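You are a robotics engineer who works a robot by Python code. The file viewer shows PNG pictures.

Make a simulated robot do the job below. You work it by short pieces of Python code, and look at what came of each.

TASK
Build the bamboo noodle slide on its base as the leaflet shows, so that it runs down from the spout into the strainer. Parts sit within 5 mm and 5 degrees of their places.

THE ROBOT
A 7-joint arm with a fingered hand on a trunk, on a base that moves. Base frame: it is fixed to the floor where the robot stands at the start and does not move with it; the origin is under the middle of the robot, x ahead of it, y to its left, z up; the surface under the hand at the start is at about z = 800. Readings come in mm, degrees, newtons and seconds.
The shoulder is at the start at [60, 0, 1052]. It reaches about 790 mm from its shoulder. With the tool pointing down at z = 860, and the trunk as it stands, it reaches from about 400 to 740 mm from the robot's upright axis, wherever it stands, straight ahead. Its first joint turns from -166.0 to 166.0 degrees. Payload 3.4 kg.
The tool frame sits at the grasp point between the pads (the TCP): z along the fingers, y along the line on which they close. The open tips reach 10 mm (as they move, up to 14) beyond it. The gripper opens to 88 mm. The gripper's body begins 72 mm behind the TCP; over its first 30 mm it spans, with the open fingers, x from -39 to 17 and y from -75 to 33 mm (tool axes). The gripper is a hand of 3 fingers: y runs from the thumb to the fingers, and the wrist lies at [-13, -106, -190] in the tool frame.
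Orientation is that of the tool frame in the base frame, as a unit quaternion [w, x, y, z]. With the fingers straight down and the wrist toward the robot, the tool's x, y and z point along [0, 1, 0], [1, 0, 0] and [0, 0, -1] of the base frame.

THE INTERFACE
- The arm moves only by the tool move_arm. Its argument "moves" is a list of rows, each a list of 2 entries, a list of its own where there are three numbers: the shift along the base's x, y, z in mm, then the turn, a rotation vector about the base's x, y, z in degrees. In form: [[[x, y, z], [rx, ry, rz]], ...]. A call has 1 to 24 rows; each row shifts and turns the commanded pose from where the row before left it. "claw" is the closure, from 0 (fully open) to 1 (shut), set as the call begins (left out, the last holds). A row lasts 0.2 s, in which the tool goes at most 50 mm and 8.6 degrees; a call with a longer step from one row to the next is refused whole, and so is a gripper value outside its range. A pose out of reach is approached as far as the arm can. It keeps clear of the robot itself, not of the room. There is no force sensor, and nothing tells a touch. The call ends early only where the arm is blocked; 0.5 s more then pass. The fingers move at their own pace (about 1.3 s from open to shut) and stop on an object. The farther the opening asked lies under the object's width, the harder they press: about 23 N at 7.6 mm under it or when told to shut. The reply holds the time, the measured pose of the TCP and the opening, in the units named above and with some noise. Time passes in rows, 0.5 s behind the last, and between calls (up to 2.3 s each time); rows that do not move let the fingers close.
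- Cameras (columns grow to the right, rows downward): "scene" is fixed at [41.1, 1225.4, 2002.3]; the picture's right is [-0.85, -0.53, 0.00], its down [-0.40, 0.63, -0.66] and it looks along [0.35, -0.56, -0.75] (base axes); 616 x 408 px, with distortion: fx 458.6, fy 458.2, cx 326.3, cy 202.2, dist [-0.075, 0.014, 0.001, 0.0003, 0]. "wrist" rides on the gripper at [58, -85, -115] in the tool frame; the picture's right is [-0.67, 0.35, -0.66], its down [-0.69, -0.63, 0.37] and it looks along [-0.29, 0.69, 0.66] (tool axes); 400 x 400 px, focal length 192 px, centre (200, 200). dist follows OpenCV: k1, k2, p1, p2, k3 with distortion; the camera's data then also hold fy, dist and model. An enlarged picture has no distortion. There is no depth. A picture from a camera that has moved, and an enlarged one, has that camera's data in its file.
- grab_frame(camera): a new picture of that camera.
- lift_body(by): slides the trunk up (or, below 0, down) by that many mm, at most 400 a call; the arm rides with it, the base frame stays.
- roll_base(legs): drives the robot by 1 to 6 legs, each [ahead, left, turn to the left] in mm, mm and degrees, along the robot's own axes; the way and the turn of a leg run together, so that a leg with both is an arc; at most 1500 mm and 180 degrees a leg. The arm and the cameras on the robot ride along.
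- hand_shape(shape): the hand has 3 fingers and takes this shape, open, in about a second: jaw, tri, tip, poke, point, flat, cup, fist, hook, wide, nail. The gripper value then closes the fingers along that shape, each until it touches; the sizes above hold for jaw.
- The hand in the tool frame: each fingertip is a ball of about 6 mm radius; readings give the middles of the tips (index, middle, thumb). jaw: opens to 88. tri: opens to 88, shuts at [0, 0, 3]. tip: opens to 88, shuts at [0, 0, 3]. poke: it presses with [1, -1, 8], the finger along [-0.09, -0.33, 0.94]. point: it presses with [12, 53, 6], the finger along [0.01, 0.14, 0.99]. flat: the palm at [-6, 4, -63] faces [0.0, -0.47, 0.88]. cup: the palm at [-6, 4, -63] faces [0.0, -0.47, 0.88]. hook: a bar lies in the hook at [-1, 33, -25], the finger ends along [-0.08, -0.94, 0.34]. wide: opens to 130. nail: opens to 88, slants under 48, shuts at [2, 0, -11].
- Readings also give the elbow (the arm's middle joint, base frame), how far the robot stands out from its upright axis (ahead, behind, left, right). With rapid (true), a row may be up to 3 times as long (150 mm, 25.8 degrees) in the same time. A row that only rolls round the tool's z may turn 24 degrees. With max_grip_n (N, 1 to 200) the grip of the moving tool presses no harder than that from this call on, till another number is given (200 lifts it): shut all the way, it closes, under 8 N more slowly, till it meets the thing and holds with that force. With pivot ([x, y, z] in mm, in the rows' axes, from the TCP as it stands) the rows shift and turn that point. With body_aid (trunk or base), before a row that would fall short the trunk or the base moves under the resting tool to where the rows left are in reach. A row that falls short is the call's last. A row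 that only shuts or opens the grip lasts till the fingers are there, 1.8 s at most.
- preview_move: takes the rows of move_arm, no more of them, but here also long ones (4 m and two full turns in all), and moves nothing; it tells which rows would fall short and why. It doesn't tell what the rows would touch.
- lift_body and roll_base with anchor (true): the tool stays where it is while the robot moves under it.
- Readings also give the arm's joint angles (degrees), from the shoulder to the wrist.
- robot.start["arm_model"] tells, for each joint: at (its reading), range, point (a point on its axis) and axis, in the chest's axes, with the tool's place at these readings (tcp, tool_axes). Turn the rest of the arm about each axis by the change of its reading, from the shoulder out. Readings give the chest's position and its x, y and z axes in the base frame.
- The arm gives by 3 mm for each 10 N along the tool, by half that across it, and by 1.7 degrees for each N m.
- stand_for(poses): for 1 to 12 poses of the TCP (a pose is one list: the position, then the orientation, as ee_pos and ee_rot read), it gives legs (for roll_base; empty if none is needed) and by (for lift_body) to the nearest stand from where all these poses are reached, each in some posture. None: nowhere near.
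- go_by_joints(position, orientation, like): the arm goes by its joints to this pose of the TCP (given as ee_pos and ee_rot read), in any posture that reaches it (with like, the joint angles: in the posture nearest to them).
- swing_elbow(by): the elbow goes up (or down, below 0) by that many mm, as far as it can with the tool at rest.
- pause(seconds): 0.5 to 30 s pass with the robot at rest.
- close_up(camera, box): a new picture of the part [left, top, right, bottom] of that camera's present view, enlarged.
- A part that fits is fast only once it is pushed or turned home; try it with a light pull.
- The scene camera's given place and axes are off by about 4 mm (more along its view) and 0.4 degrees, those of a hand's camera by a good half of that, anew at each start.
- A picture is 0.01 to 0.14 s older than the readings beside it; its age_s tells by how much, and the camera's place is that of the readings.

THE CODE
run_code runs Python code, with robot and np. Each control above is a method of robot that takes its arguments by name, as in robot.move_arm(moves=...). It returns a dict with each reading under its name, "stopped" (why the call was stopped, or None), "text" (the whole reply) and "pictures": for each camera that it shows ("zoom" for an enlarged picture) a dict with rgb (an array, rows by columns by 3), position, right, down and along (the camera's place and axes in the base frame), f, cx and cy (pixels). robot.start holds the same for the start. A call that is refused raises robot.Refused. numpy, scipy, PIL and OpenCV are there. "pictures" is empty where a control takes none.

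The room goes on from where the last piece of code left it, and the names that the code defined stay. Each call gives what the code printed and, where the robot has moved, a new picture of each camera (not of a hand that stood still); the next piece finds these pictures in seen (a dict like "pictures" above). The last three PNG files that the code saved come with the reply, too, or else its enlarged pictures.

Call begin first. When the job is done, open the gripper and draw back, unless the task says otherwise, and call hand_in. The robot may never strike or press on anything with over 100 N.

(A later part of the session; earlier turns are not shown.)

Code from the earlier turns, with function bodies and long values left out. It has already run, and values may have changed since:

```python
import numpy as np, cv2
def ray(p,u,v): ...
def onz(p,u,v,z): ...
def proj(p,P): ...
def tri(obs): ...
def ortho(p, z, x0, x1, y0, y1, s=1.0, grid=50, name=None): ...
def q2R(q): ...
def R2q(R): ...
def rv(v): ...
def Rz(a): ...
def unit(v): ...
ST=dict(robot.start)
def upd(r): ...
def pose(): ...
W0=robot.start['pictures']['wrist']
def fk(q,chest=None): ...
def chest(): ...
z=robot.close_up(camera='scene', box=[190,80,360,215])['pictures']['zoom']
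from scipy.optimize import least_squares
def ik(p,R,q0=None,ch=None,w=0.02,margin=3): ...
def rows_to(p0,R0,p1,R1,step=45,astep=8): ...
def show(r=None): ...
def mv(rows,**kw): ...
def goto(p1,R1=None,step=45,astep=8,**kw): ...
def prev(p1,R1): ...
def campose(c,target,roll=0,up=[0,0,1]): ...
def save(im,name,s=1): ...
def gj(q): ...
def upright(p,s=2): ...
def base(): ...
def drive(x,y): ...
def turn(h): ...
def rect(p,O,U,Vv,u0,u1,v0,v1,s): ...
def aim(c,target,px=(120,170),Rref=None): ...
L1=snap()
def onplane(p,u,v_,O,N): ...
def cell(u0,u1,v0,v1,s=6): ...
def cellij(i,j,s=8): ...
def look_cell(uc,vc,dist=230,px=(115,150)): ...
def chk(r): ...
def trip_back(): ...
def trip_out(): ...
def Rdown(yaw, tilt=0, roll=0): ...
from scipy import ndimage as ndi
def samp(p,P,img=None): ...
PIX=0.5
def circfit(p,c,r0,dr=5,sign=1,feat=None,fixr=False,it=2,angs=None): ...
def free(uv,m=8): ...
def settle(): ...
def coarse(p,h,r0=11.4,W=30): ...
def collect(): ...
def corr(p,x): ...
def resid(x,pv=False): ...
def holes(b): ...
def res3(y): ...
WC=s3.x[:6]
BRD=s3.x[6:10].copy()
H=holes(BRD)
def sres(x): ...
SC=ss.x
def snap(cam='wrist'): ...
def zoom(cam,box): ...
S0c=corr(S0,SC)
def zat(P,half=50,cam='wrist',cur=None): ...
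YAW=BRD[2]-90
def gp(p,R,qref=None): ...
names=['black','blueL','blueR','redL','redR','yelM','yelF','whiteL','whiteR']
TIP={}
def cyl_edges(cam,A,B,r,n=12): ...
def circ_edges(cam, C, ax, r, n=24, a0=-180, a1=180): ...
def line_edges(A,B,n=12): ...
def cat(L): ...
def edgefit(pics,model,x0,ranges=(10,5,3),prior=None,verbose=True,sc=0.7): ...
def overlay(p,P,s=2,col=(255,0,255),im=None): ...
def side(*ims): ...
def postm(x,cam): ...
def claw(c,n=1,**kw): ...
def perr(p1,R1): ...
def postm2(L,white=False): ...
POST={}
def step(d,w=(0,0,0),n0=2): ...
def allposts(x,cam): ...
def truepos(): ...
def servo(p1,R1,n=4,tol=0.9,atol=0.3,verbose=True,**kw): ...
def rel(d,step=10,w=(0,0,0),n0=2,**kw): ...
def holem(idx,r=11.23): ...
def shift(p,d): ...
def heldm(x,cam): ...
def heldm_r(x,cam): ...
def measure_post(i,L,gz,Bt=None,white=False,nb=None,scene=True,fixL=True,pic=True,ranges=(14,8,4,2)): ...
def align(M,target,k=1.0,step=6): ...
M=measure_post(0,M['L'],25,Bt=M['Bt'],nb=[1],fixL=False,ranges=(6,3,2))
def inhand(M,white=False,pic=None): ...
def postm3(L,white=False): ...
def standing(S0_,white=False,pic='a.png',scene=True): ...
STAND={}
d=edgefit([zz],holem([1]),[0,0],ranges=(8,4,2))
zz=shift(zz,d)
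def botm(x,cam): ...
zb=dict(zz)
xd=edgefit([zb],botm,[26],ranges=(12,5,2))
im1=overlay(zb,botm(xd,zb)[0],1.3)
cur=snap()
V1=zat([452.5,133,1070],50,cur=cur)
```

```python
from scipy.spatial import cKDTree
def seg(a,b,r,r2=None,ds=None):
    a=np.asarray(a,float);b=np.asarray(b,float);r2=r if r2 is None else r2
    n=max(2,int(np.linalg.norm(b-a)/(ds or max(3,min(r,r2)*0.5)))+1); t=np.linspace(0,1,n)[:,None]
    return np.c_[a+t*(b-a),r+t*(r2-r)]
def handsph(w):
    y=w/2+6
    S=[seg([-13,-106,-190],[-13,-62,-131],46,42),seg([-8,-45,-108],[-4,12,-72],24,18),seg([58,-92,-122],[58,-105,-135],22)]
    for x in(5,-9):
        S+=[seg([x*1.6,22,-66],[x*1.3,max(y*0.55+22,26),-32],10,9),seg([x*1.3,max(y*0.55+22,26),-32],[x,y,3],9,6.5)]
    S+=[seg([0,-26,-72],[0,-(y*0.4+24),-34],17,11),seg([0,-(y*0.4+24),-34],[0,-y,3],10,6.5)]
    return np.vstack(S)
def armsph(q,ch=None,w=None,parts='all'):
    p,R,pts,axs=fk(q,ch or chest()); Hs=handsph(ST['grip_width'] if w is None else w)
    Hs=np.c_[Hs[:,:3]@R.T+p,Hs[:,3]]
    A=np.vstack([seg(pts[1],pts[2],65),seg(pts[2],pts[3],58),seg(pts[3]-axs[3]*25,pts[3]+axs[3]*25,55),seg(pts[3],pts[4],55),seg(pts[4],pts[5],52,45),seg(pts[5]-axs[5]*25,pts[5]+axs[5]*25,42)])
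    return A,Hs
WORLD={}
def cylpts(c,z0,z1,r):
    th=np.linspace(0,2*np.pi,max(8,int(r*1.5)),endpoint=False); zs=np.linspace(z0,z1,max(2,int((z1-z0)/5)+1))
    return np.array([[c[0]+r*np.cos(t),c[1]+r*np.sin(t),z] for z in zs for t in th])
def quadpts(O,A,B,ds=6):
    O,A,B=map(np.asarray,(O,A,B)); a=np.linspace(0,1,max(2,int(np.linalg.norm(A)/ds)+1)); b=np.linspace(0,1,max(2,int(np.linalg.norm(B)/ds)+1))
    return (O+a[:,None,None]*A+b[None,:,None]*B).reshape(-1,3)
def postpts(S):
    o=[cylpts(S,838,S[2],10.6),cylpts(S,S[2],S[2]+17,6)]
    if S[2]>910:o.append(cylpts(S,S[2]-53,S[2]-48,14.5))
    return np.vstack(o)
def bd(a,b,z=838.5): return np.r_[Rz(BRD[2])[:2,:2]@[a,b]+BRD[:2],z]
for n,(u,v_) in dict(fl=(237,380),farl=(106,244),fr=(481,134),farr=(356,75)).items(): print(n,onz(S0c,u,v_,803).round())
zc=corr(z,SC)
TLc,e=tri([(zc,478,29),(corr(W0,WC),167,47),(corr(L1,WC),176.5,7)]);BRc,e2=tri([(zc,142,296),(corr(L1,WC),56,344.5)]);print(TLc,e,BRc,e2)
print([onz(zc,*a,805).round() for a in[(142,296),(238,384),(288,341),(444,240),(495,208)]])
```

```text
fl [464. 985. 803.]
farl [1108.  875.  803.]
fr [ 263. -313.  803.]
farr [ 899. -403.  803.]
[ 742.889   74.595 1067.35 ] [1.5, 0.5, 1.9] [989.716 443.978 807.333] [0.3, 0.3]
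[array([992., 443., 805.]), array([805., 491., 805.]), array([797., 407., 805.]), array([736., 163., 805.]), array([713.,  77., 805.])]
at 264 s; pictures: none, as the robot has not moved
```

```python
TZ=803.
tfr=np.array([263,-313,TZ]);tfl=np.array([464,985,TZ]);tfar=np.array([899,-403,TZ])
WORLD['table']=quadpts(tfr,tfl-tfr,tfar-tfr,12)
WORLD['board']=quadpts(bd(-45,58),bd(515,58)-bd(-45,58),bd(-45,-242)-bd(-45,58),8)
lu=unit([992-893,443-34,0.]); lv=(BRc-TLc)-lu*((BRc-TLc)@lu); lw=(BRc-TLc)@lu; print(lu,lv,lw)
WORLD['leaflet']=quadpts(TLc,lu*lw,lv,6)
gus=[]
for a,foot in((0.2,[736,163,805]),(0.8,[797,407,805])):
    top=TLc+lu*lw*a+lv*0.25; bot=TLc+lu*lw*a+lv
    for t in np.linspace(0,1,25): gus.append(seg(top,bot+(np.array(foot)-bot)*t,0,ds=6)[:,:3])
WORLD['gussets']=np.vstack(gus)
for n in names:
    if n!='black': WORLD[n]=postpts(POST[n][:3] if 'white' not in n else np.r_[TIP[n][:2]+[1,-1.5],888])
WORLD['black']=postpts(np.r_[H[0,:2],1101])
TREES={}
def tree(n):
    k=(n,id(WORLD[n]))
    if k not in TREES: TREES[k]=(cKDTree(WORLD[n]),WORLD[n])
    return TREES[k][0]
def clear(S,skip=()):
    o={n:float((tree(n).query(S[:,:3])[0]-S[:,3]).min()) for n in WORLD if n not in skip}
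    n=min(o,key=o.get); return round(o[n],1),n
def clrq(q,skip=(),w=None,ch=None,held=None):
    A,Hs=armsph(q,ch,w); o=dict(arm=clear(A),hand=clear(Hs,skip))
    if held is not None:
        p,R,_,_=fk(q,ch or chest()); o['held']=clear(np.c_[held[:,:3]@R.T+p,held[:,3]],skip)
    return o
def minc(L):
    return {k:min((l[k] for l in L),key=lambda t:t[0]) for k in L[0]}
def clr_line(way,skip=(),w=None,held=None,q=None,ch=None,verbose=True,start=None):
    p,R=start or pose(); q=np.array(ST['joint angles'] if q is None else q,float); L=[]; emax=0
    for p1,R1 in way:
        p1=np.asarray(p1,float); rows=rows_to(p,R,p1,R1,20,8)
        for d,wv in rows:
            p=p+d;R=rv(wv)@R; q,e1,e2=ik(p,R,q,ch); emax=max(emax,e1,e2); L.append(clrq(q,skip,w,ch,held))
    o=minc(L)
    if verbose: print('clearance',o,'ik err %.1f'%emax,'q',q.round())
    return o,q,emax
def clr_joint(q1,skip=(),w=None,held=None):
    q0=np.array(ST['joint angles']); n=int(abs(np.array(q1)-q0).max()/4)+2
    o=minc([clrq(q0+(np.array(q1)-q0)*t,skip,w,None,held) for t in np.linspace(0,1,n)]); print('joint path',o); return o
print(clrq(ST['joint angles']))
p,R=pose(); clr_line([([400,260,1200],R),([420,240,1220],Rdown(YAW))])
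im=overlay(S0c,np.vstack([WORLD[k][::7] for k in('leaflet','gussets')]),2); save(im,'a.png')
```

```text
[0.235 0.972 0.   ] [ 148.704  -35.994 -260.016] 417.08347668102687
{'arm': (228.7, 'black'), 'hand': (92.2, 'black')}
clearance {'arm': (240.6, 'black'), 'hand': (95.6, 'black')} ik err 0.0 q [-12. -13.  29.  96. -19.  67.  45.]
at 264 s; pictures: a.png
```

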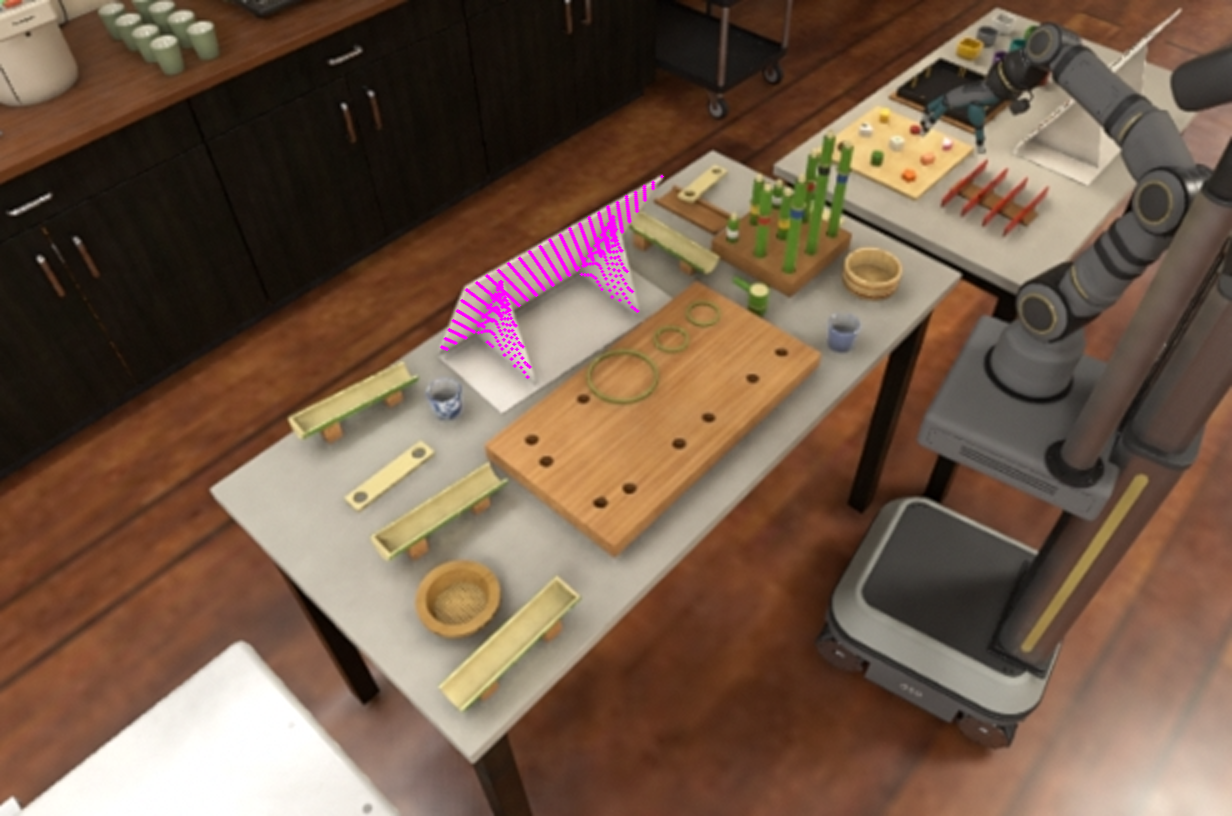

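```python
def go(way,skip=(),held=None,need=15,step=35,w=None):
    o,q,e=clr_line(way,skip,w=w,held=held)
    assert e<1.5,'reach'; assert min(v[0] for v in o.values())>need,'clearance'
    for p1,R1 in way:
        r=goto(p1,R1,step=step); assert not r['stopped'],r['stopped']
    return r
QH=np.array([0,0,0,90,0,55,0.])
def plain(p,R,held=None,skip=(),qref=None,need=25):
    b=base(); d=Rz(-b[2])@(np.asarray(p,float)-R[:,1]*106-np.r_[b[:2],0]); q0=QH.copy(); q0[0]=-np.degrees(np.arctan2(d[1],d[0]-60))
    q,e1,e2=ik(np.asarray(p,float),R,q0 if qref is None else qref); assert e1<1 and e2<.5,(e1,e2)
    o=clr_joint(q,skip,held=held); assert min(v[0] for v in o.values())>need
    r=upd(robot.go_by_joints(position=list(map(float,p)),orientation=R2q(R),like=list(map(float,q)))); show(); return r
p,R=pose(); go([([400,260,1200],R),([420,240,1230],Rdown(YAW))])
def pick_post(n,gz=25,yaw=None,white=False,S=None):
    R=Rdown(YAW if yaw is None else yaw); S=POST[n][:3] if S is None else S
    g=S+R[:,0]*2.2+R[:,1]*0.3-[0,0,gz]
    if ST['grip_width']<38 or ST['grip_width']>48: claw(0.5)
    go([(g+[0,0,gz+45],R)])
    o,q,e=clr_line([(g,R)],skip=(n,)); assert min(v[0] for v in o.values())>8
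    servo(g,R,step=12,tol=1.0)
    claw(1.0,2,max_grip_n=12); show()
    assert 12<ST['grip_width']<19
    return g
plain([520,-76,1200],Rdown(YAW))
pick_post('blueL')
rel([0,0,40],5); rel([0,0,25],10); show()
save(zat(pose()[0]-[0,0,100],45,'scene'),'a.png')
```

```text
clearance {'arm': (240.6, 'black'), 'hand': (95.6, 'black')} ik err 0.0 q [-12. -12.  29.  94. -19.  69.  44.]
joint path {'arm': (252.3, 'black'), 'hand': (92.0, 'black')}
t 268.9 p [ 520.4  -76.  1200.2] z [ 0.003  0.003 -1.   ] y [ 0.986 -0.165  0.003] grip 43.2 q [8.9, 3.7, -4.6, 84.8, 10.3, 55.7, -16.4] stopped None
clearance {'arm': (194.8, 'blueL'), 'hand': (26.4, 'blueL')} ik err 0.0 q [  8.   9.  -3.  99.  12.  37. -19.]
clearance {'arm': (133.6, 'blueL'), 'hand': (31.9, 'redL')} ik err 0.0 q [ 10.  13.  -1. 106.  17.  25. -24.]
servo err [-0.61  0.88  0.38] [-0.07  0.09 -0.06]
claw 1.0 w 13.4 [[6.2, 9.7, 3.3], [-9.7, 11.3, 3.5], [-0.5, -15.7, 2.9]] None
t 275.9 p [ 544.9  -74.8 1021.5] z [ 0.002  0.001 -1.   ] y [ 0.987 -0.163  0.001] grip 13.4 q [10.1, 13.8, -1.6, 105.6, 17.7, 25.1, -25.1] stopped None
t 279.2 p [ 543.5  -74.1 1086.5] z [ 0.002  0.001 -1.   ] y [ 0.987 -0.163  0.001] grip 13.0 q [8.5, 9.1, -3.3, 99.1, 13.0, 36.0, -19.6] stopped None
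at 279 s; pictures: scene, wrist, a.png
```

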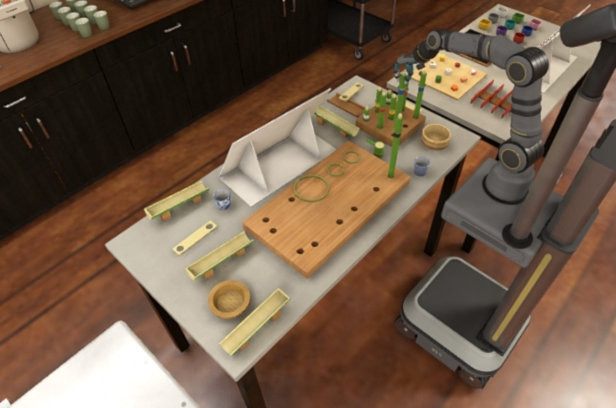

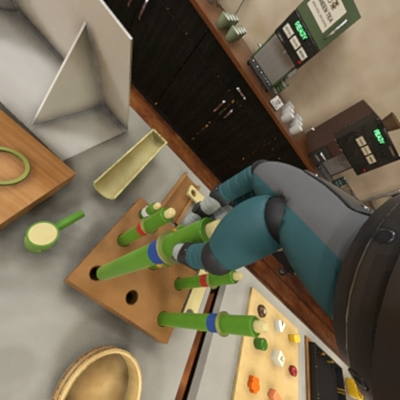

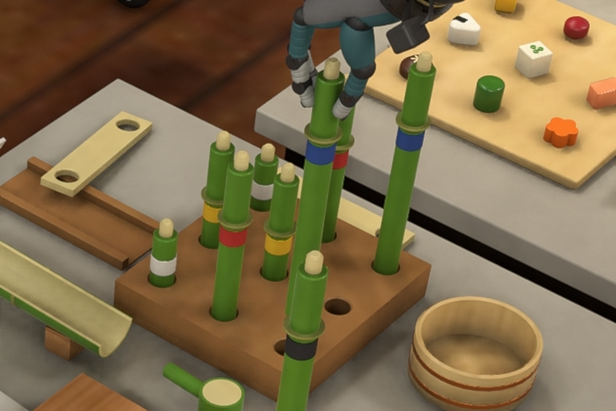

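```python
FT=[]
_upd=upd
def upd(r):
    _upd(r)
    if 'fingertips' in r: FT.append(np.array(r['fingertips']))
    return r
def gcen(n=4):
    f=np.mean(FT[-n:],0); m=(f[0]+f[1])/2
    return np.array([0.75*m[0]+0.25*f[2][0],(m[1]+f[2][1])/2-0.3])
def measure_post(i,L,gz,Bt=None,white=False,nb=None,scene=True,fixL=False,pic=True,ranges=(14,8,4,2)):
    p,R=pose(); cur=snap(); G0=gcen()
    Bg=p+R@(np.array([*G0,L-gz]) if Bt is None else Bt)
    idx=[i]+([] if nb is None else nb)
    d=np.linalg.norm(H[i]-cur['position'])
    uv=proj(cur,np.vstack([H[idx],Bg])); c=(uv.min(0)+uv.max(0))/2; half=max(34,(uv.max(0)-uv.min(0)).max()/2+22*192/d*1.3); c=np.clip(c,half,400-half)
    Za=zoom('wrist',[c[0]-half,c[1]-half,c[0]+half,c[1]+half]); Zb=zat(p+[0,0,-40 if not white else -20],60,cur=cur)
    da=edgefit([Za],holem(idx),[0,0],ranges=(5,3,2),verbose=False,prior=[1,1]); qa=edgefit.q
    Za=shift(Za,da);Zb=shift(Zb,da); pics=[Za,Zb]; dc=[0,0]
    if scene:
        Zc=zat(H[i]+[0,0,40],34,'scene'); dc=edgefit([Zc],holem(idx),[0,0],ranges=(4,2),verbose=False,prior=[.5,.5]); Zc=shift(Zc,dc); pics.append(Zc)
    p=p-np.r_[da,0]
    def geo(x):
        G=p+R@np.array([x[3],x[4],3.]); B=x[:3]; ax=unit(G-B); return B,ax,B+ax*x[5]
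    def m(x,cam):
        B,ax,S=geo(x); w=cam['f']<2000; r=x[6] if w else x[7]
        o=[cyl_edges(cam,B+ax*4,S-ax*(78 if not white else 40),r,24),circ_edges(cam,B+ax*1,ax,r,16,-80,80)]
        if w:
            o+=[circ_edges(cam,S,ax,r-.2,8,-40,40)]
            if not white: o+=[circ_edges(cam,S-ax*50,ax,14.0,12,-90,60)]
        return cat(o)
    x=edgefit(pics,m,np.r_[Bg,G0,L,10.56,10.57],ranges=ranges,prior=[20,20,10,.4,.4,0.3 if fixL else 3,.05,.1],verbose=False)
    B,ax,S=geo(x)
    print('holes',np.round(da,2),np.round(dc,2),'foot-hole',(B-H[i]).round(2),'tilt mrad',(ax[:2]*1000).round(1),'G',x[3:5].round(1),G0.round(1),'L %.1f'%x[5],'r',x[6:].round(2),'shoulder z_tool %.1f'%(R.T@(S-p))[2],'q',np.round(edgefit.q,2))
    if pic:
        ims=[overlay(q,np.vstack([m(x,q)[0],holem(idx)([0,0],q)[0]]),1.3) for q in pics]
        if scene: ims[2]=ims[2][:,130:660]
        save(side(*ims),'a.png')
    return dict(B=B,ax=ax,p=p,R=R,Bt=R.T@(B-p),axt=R.T@ax,L=x[5],S=S)
def hover_post(i,L,gz,nb,white=False,scene=True,R=None):
    R=pose()[1] if R is None else R
    M=measure_post(i,L,gz,nb=nb,white=white,scene=scene)
    for zt in (14,5,5,5,5):
        r=align(M,H[i]+[0,0,zt],0.95 if zt>5 else 0.8); assert not r['stopped']; settle()
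        M=measure_post(i,M['L'],gz,Bt=M['Bt'],nb=nb,white=white,scene=scene,ranges=(8,4,2))
        if zt==5 and np.linalg.norm((M['B']-H[i])[:2])<0.9 and np.linalg.norm(M['ax'][:2])<0.012: break
    return M
del WORLD['blueL']
R=Rdown(YAW); held=seg([-2,0,-40],[-2,0,210],11)
go([([545,-70,1140],R),([570,130,1150],R),([540,217,1140],R),(np.r_[H[1,:2]+[.6,2.2],1140],R),(np.r_[H[1,:2]+[2.5,2.2],837+30+210],R)],held=held)
settle(); show(); print(clrq(ST['joint angles']))
M=hover_post(1,235,25,[2])
```

```text
clearance {'arm': (147.5, 'black'), 'hand': (62.2, 'black'), 'held': (17.8, 'board')} ik err 0.0 q [-26.  -3.  13. 115. -33.  42.  58.]
t 285.4 p [ 468.7  219.5 1078.6] z [-0.004  0.002 -1.   ] y [ 0.986 -0.166 -0.004] grip 12.9 q [-25.7, -2.6, 12.4, 114.0, -32.0, 43.0, 57.1] stopped None
{'arm': (147.5, 'black'), 'hand': (62.1, 'black')}
holes [ 1.58 -0.57] [-0.09  0.04] foot-hole [-1.37 -0.78 31.52] tilt mrad [-1.6 21.6] G [-0.1 -2.4] [-1.1 -3.8] L 236.1 r [10.54 10.52] shoulder z_tool -25.7 q [0.29 0.62]
holes [ 0.36 -0.25] [-0.06  0.07] foot-hole [-0.2  -1.47 14.79] tilt mrad [4.3 7.4] G [-1.5 -3.8] [-0.7 -3.9] L 235.0 r [10.54 10.53] shoulder z_tool -24.1 q [0.3  0.66]
holes [ 0.3  -0.19] [-0.06  0.03] foot-hole [-1.51  1.02  7.1 ] tilt mrad [ 5.8 -8.7] G [-1.5 -3.8] [-0.7 -3.9] L 233.6 r [10.57 10.54] shoulder z_tool -22.2 q [0.45 0.62]
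holes [0.64 0.59] [-0.08  0.06] foot-hole [ 1.74 -2.66 -4.42] tilt mrad [-9.5  8.5] G [-0.8 -3.4] [-0.7 -3.9] L 243.4 r [10.58 10.59] shoulder z_tool -21.7 q [0.35 0.55]
holes [-0.17  0.59] [-0.1   0.03] foot-hole [3.31 3.53 6.42] tilt mrad [-16.5 -16.5] G [-0.9 -3.7] [-1.3 -3.9] L 241.9 r [10.56 10.56] shoulder z_tool -23.7 q [0.28 0.64]
holes [-0.24 -0.36] [-0.08  0.05] foot-hole [-0.34  1.74  0.19] tilt mrad [  0.5 -10.6] G [-3.  -4.3] [-1.8 -4. ] L 246.3 r [10.57 10.58] shoulder z_tool -24.0 q [0.27 0.58]
at 292 s; pictures: scene, wrist, a.png
```

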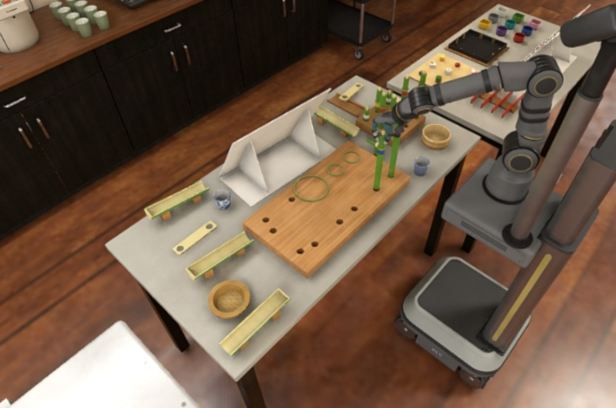

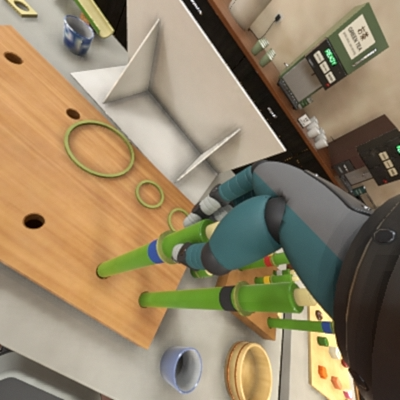

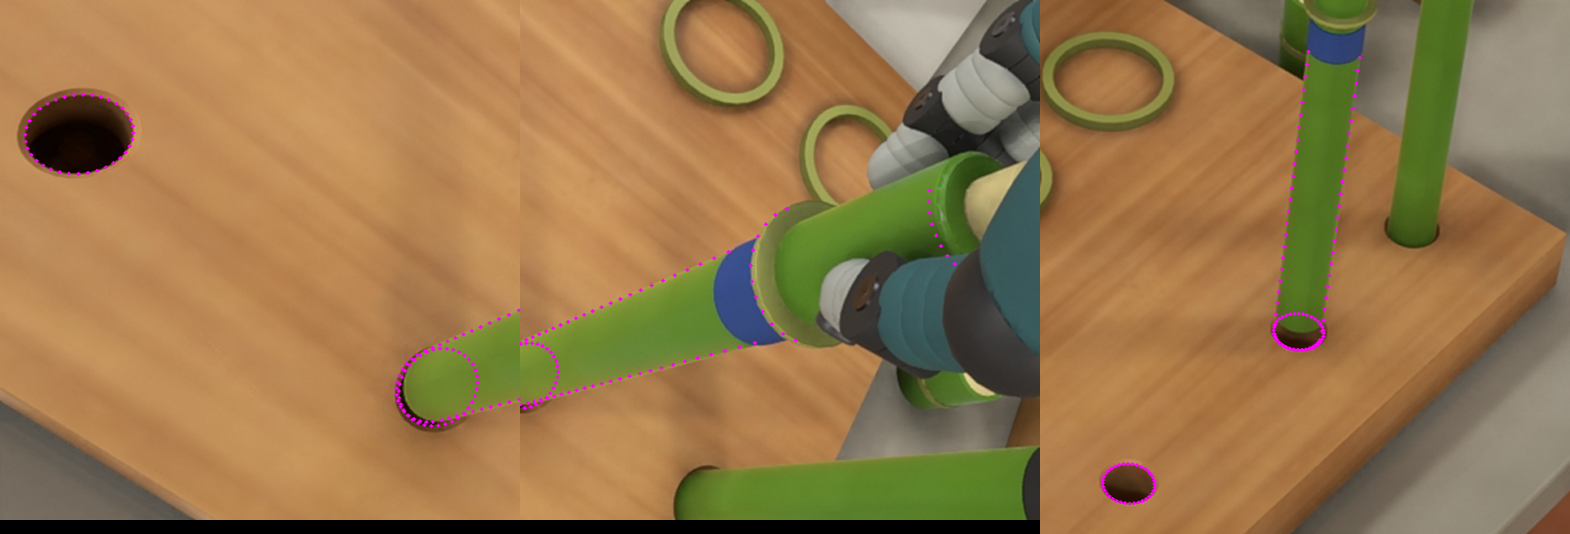

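```python
def green(p):
    a=cv2.GaussianBlur(p['rgb'].astype(np.float32),(0,0),0.6); g=(a[...,1]-a[...,0])/(a[...,1]+a[...,0]+12)
    q=dict(p); q['feat']=np.repeat(np.clip(g,-0.10,0.10)[...,None]*500,3,-1); return q
def edgefit(pics,model,x0,ranges=(10,5,3),prior=None,verbose=True,sc=0.7):
    x=np.array(x0,float); ims=[p['feat'] if 'feat' in p else cv2.GaussianBlur(np.sqrt(p['rgb'].astype(np.float32)+4)*16,(0,0),0.7) for p in pics]
    for rg in ranges:
        T=[]
        for p,im in zip(pics,ims):
            P,Tn=model(x,p); uv=proj(p,P); t=proj(p,P+Tn*0.5)-uv; t/=np.linalg.norm(t,axis=1,keepdims=True)+1e-9
            nrm=np.c_[-t[:,1],t[:,0]]; s=np.arange(-rg-2,rg+2.01,0.25)
            I=0
            for o in(-1.5,0,1.5):
                Q=uv[:,None]+s[None,:,None]*nrm[:,None]+o*t[:,None]-PIX
                I=I+np.stack([ndi.map_coordinates(im[...,k],[Q[...,1],Q[...,0]],order=1,mode='nearest') for k in range(3)],-1)/3
            g=np.linalg.norm(ndi.gaussian_filter1d(I,2,axis=1,order=1,mode='nearest'),axis=-1)*4
            gw=g*np.exp(-0.5*(s/(rg*1.0))**2); gw[:,:8]=0;gw[:,-8:]=0
            j=gw.argmax(1); gm=g[np.arange(len(j)),j]
            h,w=im.shape[:2]; ok=(uv[:,0]>3)&(uv[:,0]<w-3)&(uv[:,1]>3)&(uv[:,1]<h-3)&(gm>2.0)
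            if 'mask' in p:
                ok&=p['mask'][np.clip(uv[:,1].astype(int),0,h-1),np.clip(uv[:,0].astype(int),0,w-1)]
            T.append((uv+s[j][:,None]*nrm,nrm,ok*np.minimum(1,gm/8)))
        def f(x):
            o=[((proj(p,model(x,p)[0])-q)*n).sum(1)*w for p,(q,n,w) in zip(pics,T)]
            return np.concatenate(o)
        def ff(x):
            r=f(x); c=max(sc,rg/5); r=np.sign(r)*c*np.sqrt(np.log1p((r/c)**2))
            return np.r_[r,(x-np.array(x0))/np.array(prior)] if prior is not None else r
        s_=least_squares(ff,x); x=s_.x
    r=f(x); wv=np.concatenate([t[2] for t in T])
    edgefit.q=(float(np.median(abs(r[wv>0]))) if (wv>0).any() else 9, float(np.mean(abs(r[wv>0])<1)) if (wv>0).any() else 0, int((wv>0).sum()))
    if verbose: print('fit',x.round(2),'med %.2f inl %.2f n %d'%edgefit.q)
    return x
def nogreen(p,d=4):
    q=dict(p); q['mask']=~ndi.binary_dilation(green(p)['feat'][...,0]>0,iterations=d); return q
def measure_post(i,Bt,white=False,nb=None,scene=True,sz=3.,pic=True,ranges=(14,8,4,2)):
    p,R=pose(); cur=snap(); G0=gcen(); Bg=p+R@Bt; idx=[i]+([] if nb is None else nb)
    d=np.linalg.norm(H[i]-cur['position'])
    uv=proj(cur,np.vstack([H[idx],Bg])); c=(uv.min(0)+uv.max(0))/2; half=max(34,(uv.max(0)-uv.min(0)).max()/2+22*192/d*1.3); c=np.clip(c,half,400-half)
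    Za=zoom('wrist',[c[0]-half,c[1]-half,c[0]+half,c[1]+half]); Zb=zat(Bg*0.6+p*0.4,float(np.clip(50*400/d,45,70)),cur=cur)
    da=edgefit([nogreen(Za)],holem(idx),[0,0],ranges=(5,3,2),verbose=False,prior=[1,1]); qa=edgefit.q
    pics=[green(shift(Za,da)),green(shift(Zb,da))]; dc=[0,0]
    if scene:
        Zc=zat(H[i]+[0,0,40],34,'scene'); dc=edgefit([nogreen(Zc,2)],holem(idx),[0,0],ranges=(3,2),verbose=False,prior=[.3,.3]); pics.append(green(shift(Zc,dc)))
    p=p-np.r_[da,0]; top=Bt[2]-60 if not white else max(10,Bt[2]-24)
    def geo(x):
        G=p+R@np.array([x[3],x[4],3.]); B=p+R@x[:3]; return B,unit(G-B)
    def m(x,cam):
        B,ax=geo(x); r=x[5] if cam['f']<2000 else x[6]
        return cat([cyl_edges(cam,B+ax*3,B+ax*top,r,24),circ_edges(cam,B+ax*1,ax,r,20,-80,80)])
    x=edgefit(pics,m,np.r_[Bt,G0,10.56,10.57],ranges=ranges,prior=[10,10,sz,.4,.4,.1,.2],verbose=False)
    B,ax=geo(x)
    print('holes',np.round(da,2),np.round(dc,2),'foot-hole',(B-H[i]).round(2),'tilt mrad',(ax[:2]*1000).round(1),'Bt',x[:3].round(1),'G',x[3:5].round(1),G0.round(1),'r',x[5:].round(2),'q',np.round(edgefit.q,2))
    if pic:
        ims=[overlay(q,np.vstack([m(x,q)[0],holem(idx)([0,0],q)[0]]),1.3) for q in pics]
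        if scene: ims[2]=ims[2][:,130:660]
        save(side(*ims),'a.png')
    return dict(B=B,ax=ax,p=p,R=R,Bt=x[:3],axt=R.T@ax)
rel([0,0,10]); settle()
M=measure_post(1,np.array([-5,-3,211.]),nb=[2])
```

```text
holes [ 0.78 -0.28] [-0.08  0.04] foot-hole [-0.66  2.59 20.91] tilt mrad [ -0.2 -13.8] Bt [ -1.5   0.2 212.5] G [-1.7 -3.2] [-1.8 -4. ] r [10.69 10.41] q [  0.26   0.94 176.  ]
at 294 s; pictures: scene, wrist, a.png
```

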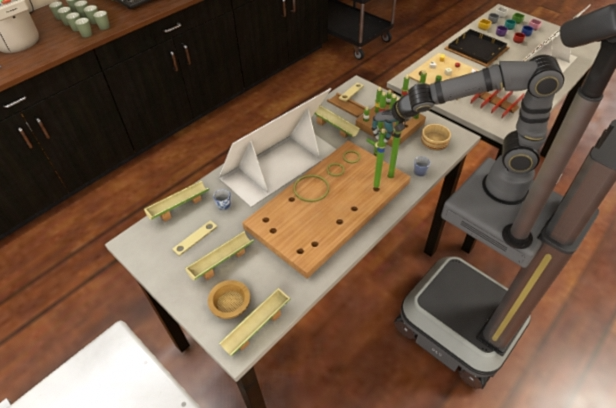

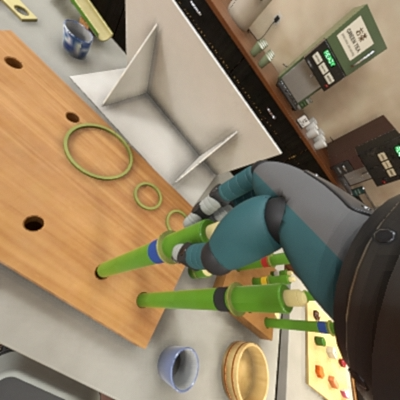

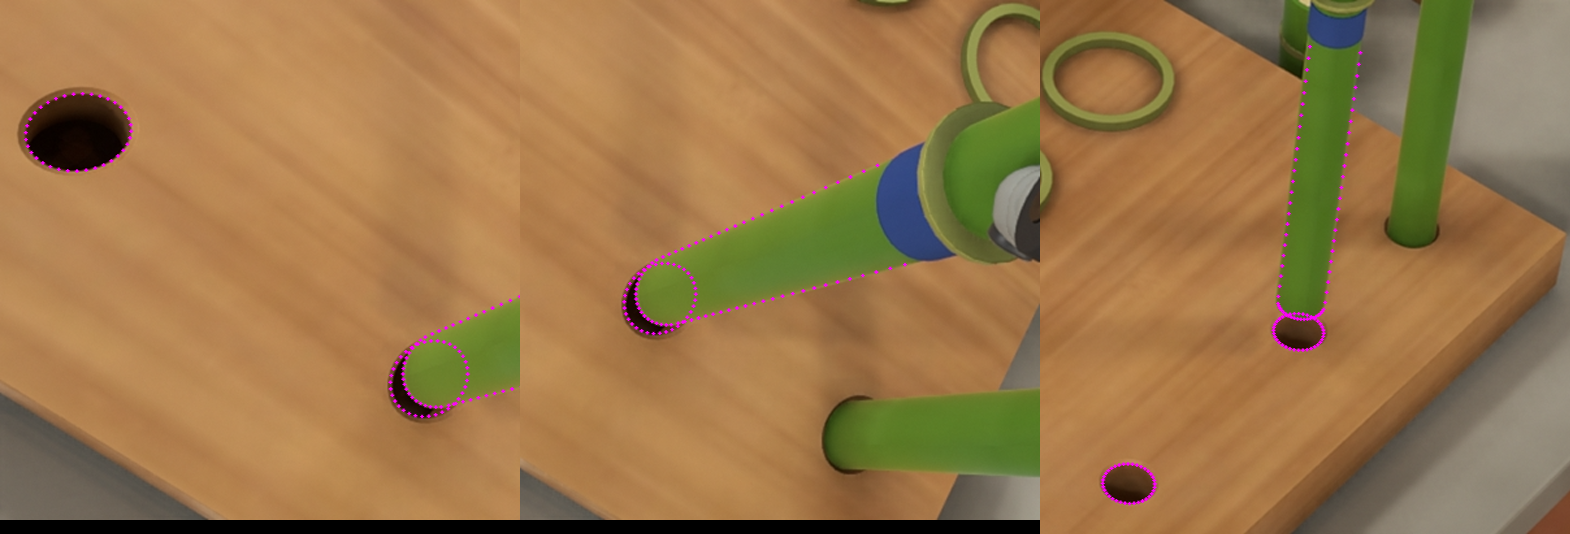

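```python
def align(M,target,k=1.0,step=6,amin=0.45):
    w=np.degrees(np.cross(M['ax'],[0,0,1.]))
    if np.linalg.norm(w)<amin: w=w*0
    w=w*0.8
    p1=target+rv(w)@(M['p']-M['B']); d=p1-M['p']; e=(target-M['B'])*(1-k); e[2]=0
    return rel(d-e,step,w)
def fine_post(i,M,nb,white=False,scene=True,n=7,tol=1.0):
    for k in range(n):
        e=M['B']-H[i]
        if e[2]<8 and np.linalg.norm(e[:2])<tol and np.linalg.norm(M['ax'][:2])<0.014: return M,True
        zt=13 if (e[2]>18 and (np.linalg.norm(e[:2])>3 or np.linalg.norm(M['ax'][:2])>0.014)) else 5.5
        r=align(M,H[i]+[0,0,zt],1.0 if k==0 else 0.75); assert not r['stopped']; settle()
        M=measure_post(i,M['Bt'],nb=nb,white=white,scene=scene,sz=1.5,ranges=(8,4,2))
    return M,False
def tool_patch(box=(130,195,230,295)): return zoom('wrist',box)['rgb']
def slip(a,b):
    g=lambda im:cv2.GaussianBlur(im.astype(np.float32),(0,0),1)
    T=g(a)[165:290,90:190]; m=cv2.matchTemplate(g(b),T,cv2.TM_CCOEFF_NORMED); j=np.unravel_index(m.argmax(),m.shape)
    return (int(j[1]-90),int(j[0]-165),round(float(m.max()),2))
M,ok=fine_post(1,M,[2]); print(ok)
if ok:
    a=tool_patch(); z0=pose()[0][2]; zb=z0-(M['B'][2]-811)
    rel([0,0,-12],2); b=tool_patch(); print(pose()[0],zb,slip(a,b)); save(side(a,b,zat(H[1]+[0,0,40],34,'scene')),'b.png')
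```

```text
holes [ 1.   -0.69] [-0.06  0.05] foot-hole [-0.24  0.28  6.28] tilt mrad [ 0.7 -5.9] Bt [ -0.    0.8 211.7] G [-1.5 -3. ] [-1.8 -4. ] r [10.67 10.39] q [  0.25   0.95 176.  ]
True
[ 471.3  216.5 1042.5] 1022.6572064125647 (-1, -1, 1.0)
at 297 s; pictures: scene, wrist, a.png, b.png
```

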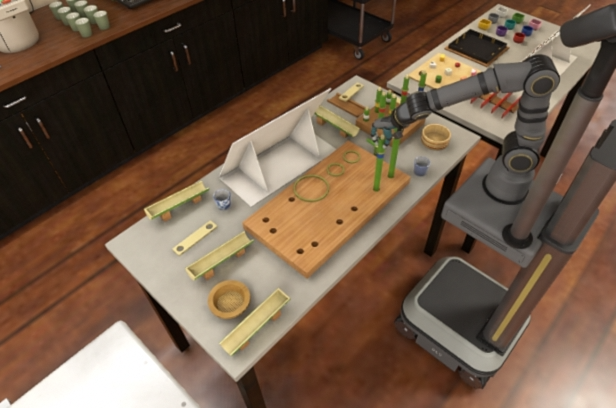

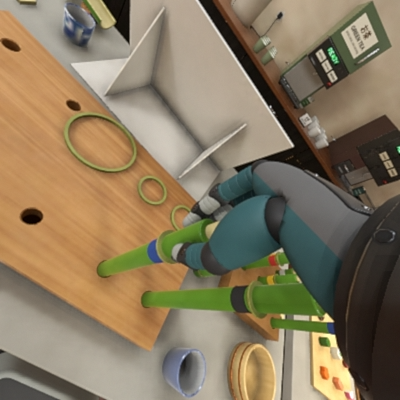

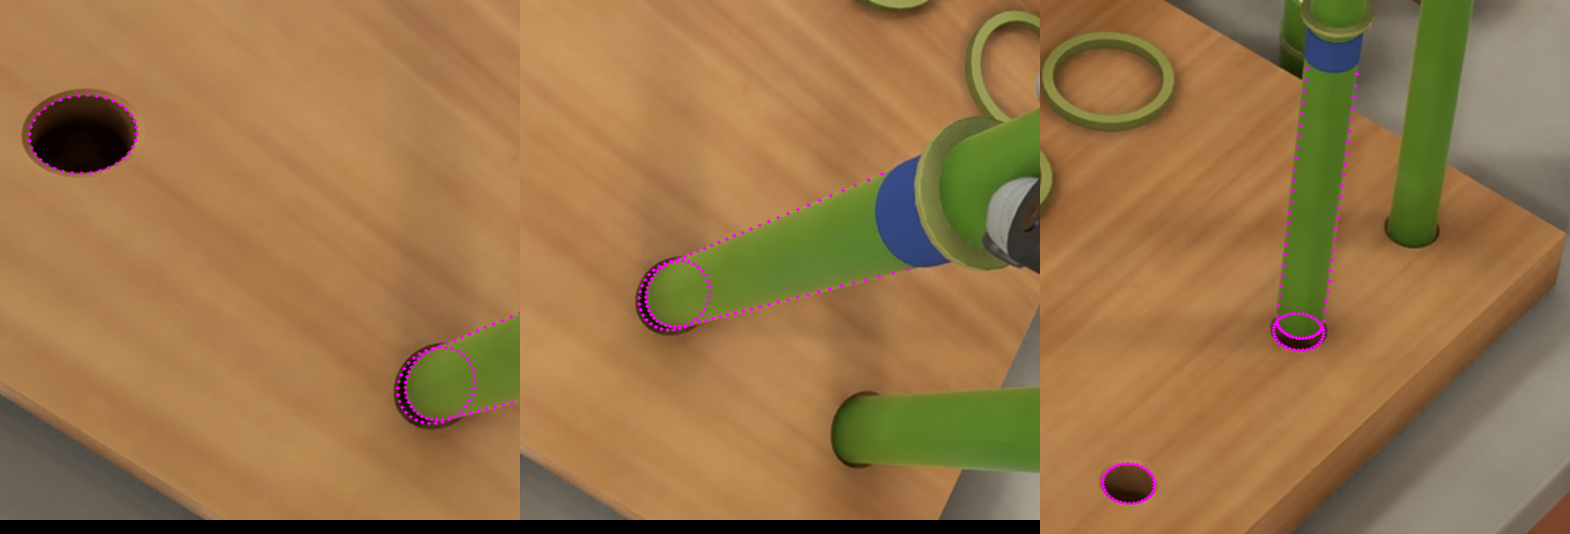

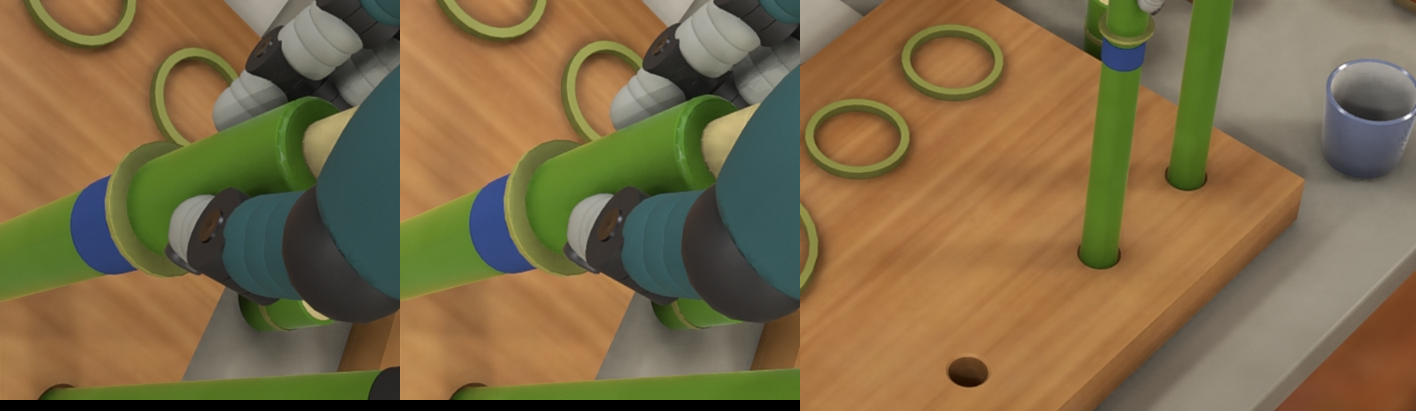

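```python
def finish_post(i,zb,a,name,Sz,up=None,wopen=0.55):
    r=rel([0,0,zb+4-pose()[0][2]],2.5); b=tool_patch(); s1=slip(a,b); print('at',pose()[0],'zb',round(zb,1),s1,r['stopped'])
    assert abs(s1[0])<6,'slip'
    r=rel([0,0,zb-1.5-pose()[0][2]],1.5); b=tool_patch(); print('at',pose()[0],slip(a,b),r['stopped'])
    claw(wopen,2); rel([0,0,up or 65],10); settle()
    WORLD[name]=postpts(np.r_[H[i,:2],Sz])
def seat(i,Sz,white=False,pic='c.png'):
    S0_=np.r_[H[i,:2],Sz]; zc=zat(S0_-[0,0,50],34,'scene')
    def m(x,cam):
        S=S0_+[x[1]*0.85,x[1]*0.53,x[0]]; ax=np.array([0,0,1.])
        o=[cyl_edges(cam,S+ax*2,S+ax*10,5.8,5),circ_edges(cam,S+ax*0.3,ax,5.8,10,-80,80)]
        return cat(o)
    x=edgefit([green(zc)],m,[0,0],ranges=(8,4,2),verbose=False); print('post',i,'shoulder z %.1f side %.1f'%(Sz+x[0],x[1]),np.round(edgefit.q,2))
    if pic: save(overlay(zc,m(x,zc)[0],1.5),pic)
    return Sz+x[0]
finish_post(1,zb,a,'blueL',1046)
seat(0,1101);seat(1,1046)
R=Rdown(YAW)
go([(np.r_[H[1,:2],1190],R),([500,-100,1190],R)])
pick_post('blueR')
rel([0,0,40],5); rel([0,0,25],10); show()
```

```text
at [ 470.8  217.2 1026.3] zb 1022.7 (-1, -1, 1.0) None
at [ 471.5  216.9 1021.6] (-1, -1, 0.99) None
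claw 0.55 w 37.8 [[4.9, 24.9, 3.0], [-9.5, 24.9, 3.1], [0.1, -26.3, 2.3]] None
post 0 shoulder z 1101.9 side 2.0 [ 0.5   0.79 19.  ]
post 1 shoulder z 1043.7 side -0.1 [ 0.24  1.   20.  ]
clearance {'arm': (168.4, 'black'), 'hand': (35.0, 'blueL')} ik err 0.0 q [ -9.   1. -27.  89.  14.  55. -23.]
claw 0.5 w 42.1 [[5.1, 27.3, 3.2], [-10.6, 27.8, 4.0], [0.2, -27.5, 3.7]] None
clearance {'arm': (194.8, 'blueR'), 'hand': (26.1, 'blueR')} ik err 0.0 q [ 11.  22. -26.  83.  38.  50. -51.]
clearance {'arm': (133.6, 'blueR'), 'hand': (31.3, 'redR')} ik err 0.0 q [ 13.  26. -23.  91.  46.  40. -60.]
servo err [-1.4   0.01  0.71] [0.19 0.31 0.03]
claw 1.0 w 14.7 [[4.3, 11.4, 4.0], [-8.9, 11.9, 4.5], [0.3, -14.9, 1.8]] None
t 315.8 p [ 520.1 -220.6 1021.4] z [ 0.005 -0.003 -1.   ] y [ 0.986 -0.165  0.006] grip 14.7 q [13.6, 26.1, -22.1, 90.4, 45.8, 40.2, -60.5] stopped None
t 319.0 p [ 519.2 -220.4 1087.1] z [ 0.005 -0.003 -1.   ] y [ 0.986 -0.165  0.006] grip 12.9 q [11.6, 22.7, -25.1, 83.2, 38.8, 48.9, -51.5] stopped None
at 319 s; pictures: scene, wrist, c.png
```

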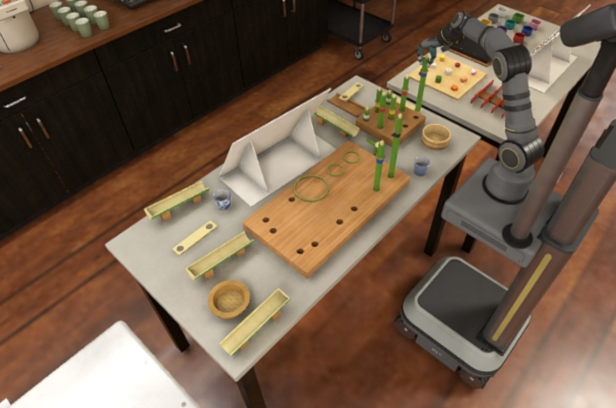

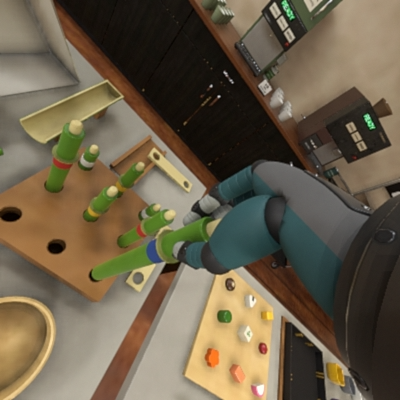

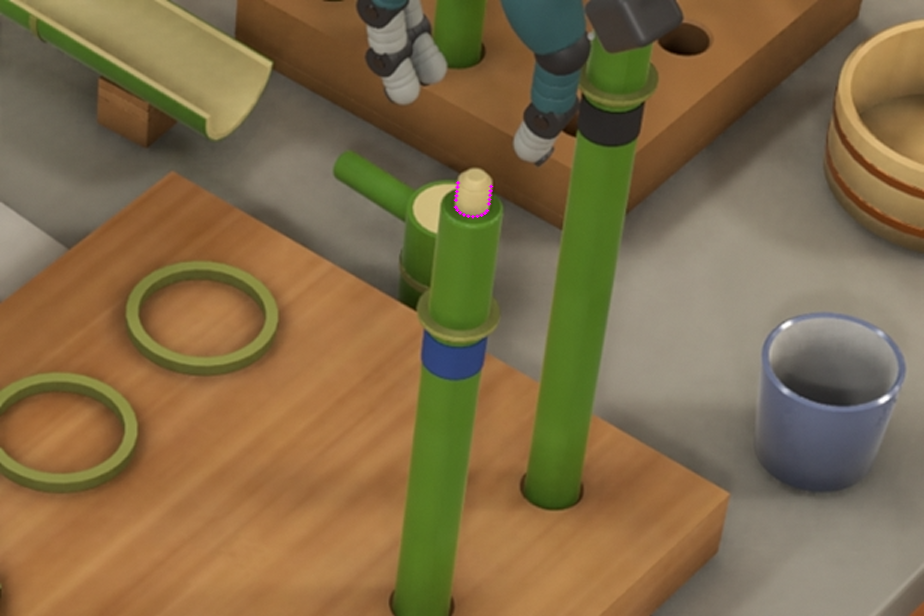

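```python
def insert_post(i,M,nb,name,Sz,white=False,scene=True,up=None):
    M,ok=fine_post(i,M,nb,white=white,scene=scene); assert ok
    a=tool_patch(); zb=pose()[0][2]-(M['B'][2]-811)
    rel([0,0,-(M['B'][2]-H[i,2])-6],2); b=tool_patch(); s=slip(a,b); print('entered?',pose()[0],s)
    save(side(a,b,zat(H[i]+[0,0,40],34,'scene')),'b.png')
    assert abs(s[0])<5 and abs(s[1])<6,'slip at the rim'
    finish_post(i,zb,a,name,Sz,up)
del WORLD['blueR']
R=Rdown(YAW); held=seg([-2,0,-40],[-2,0,210],11)
go([([515,-220,1150],R),([530,-60,1150],R),([570,130,1150],R),([570,320,1140],R),(np.r_[H[2,:2]+[.6,2.2],1120],R),(np.r_[H[2,:2]+[2.5,2.2],837+28+210],R)],held=held)
settle(); show(); print(clrq(ST['joint angles']))
M=measure_post(2,np.array([-2,-2,211.]),nb=[3])
insert_post(2,M,[3],'blueR',1045); seat(2,1045)
```

```text
clearance {'arm': (174.2, 'black'), 'hand': (92.6, 'black'), 'held': (15.8, 'board')} ik err 0.0 q [-57.  16.  -6.  93. -35.  52.  69.]
t 327.5 p [ 489.3  338.5 1074.5] z [-0.004  0.005 -1.   ] y [ 0.986 -0.166 -0.005] grip 12.7 q [-55.7, 15.8, -4.7, 92.8, -34.6, 51.9, 68.6] stopped None
{'arm': (202.1, 'blueL'), 'hand': (101.7, 'blueL')}
holes [0.85 0.37] [ 0.04 -0.09] foot-hole [-3.37  5.8  25.58] tilt mrad [ 19.9 -15.9] Bt [  0.9  -5.  212.2] G [-0.8 -1.3] [-1.3 -2.5] r [10.56 10.38] q [  0.27   0.97 178.  ]
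holes [ 0.14 -0.12] [ 0.05 -0.07] foot-hole [ 2.11  3.3  12.17] tilt mrad [ -5.6 -23. ] Bt [  4.5  -5.6 210.9] G [-1.9 -2.3] [-1.2 -2.3] r [10.63 10.39] q [  0.24   1.   176.  ]
holes [-0.36 -1.22] [ 0.01 -0.07] foot-hole [0.95 1.96 6.39] tilt mrad [-1.3 -7.3] Bt [  4.2  -5.  212. ] G [-2.2 -2.6] [-1.  -1.9] r [10.63 10.4 ] q [  0.23   0.97 175.  ]
holes [0.9  1.18] [ 0.03 -0.07] foot-hole [0.11 0.31 5.04] tilt mrad [-5.3 -9.7] Bt [  5.8  -3.  211.3] G [-1.2 -1.2] [-1.  -1.9] r [10.67 10.38] q [  0.27   0.99 175.  ]
entered? [ 489.4  334.6 1042.7] (0, -1, 0.99)
at [ 487.9  335.6 1027.8] zb 1022.4 (3, 0, 0.99) None
at [ 487.9  334.4 1022.8] (4, -1, 0.98) None
claw 0.55 w 37.5 [[6.0, 25.3, 3.3], [-9.3, 25.8, 3.4], [0.1, -26.4, 2.7]] None
post 2 shoulder z 1043.6 side 0.2 [ 0.25  0.85 20.  ]
at 341 s; pictures: scene, wrist, a.png, b.png, c.png
```

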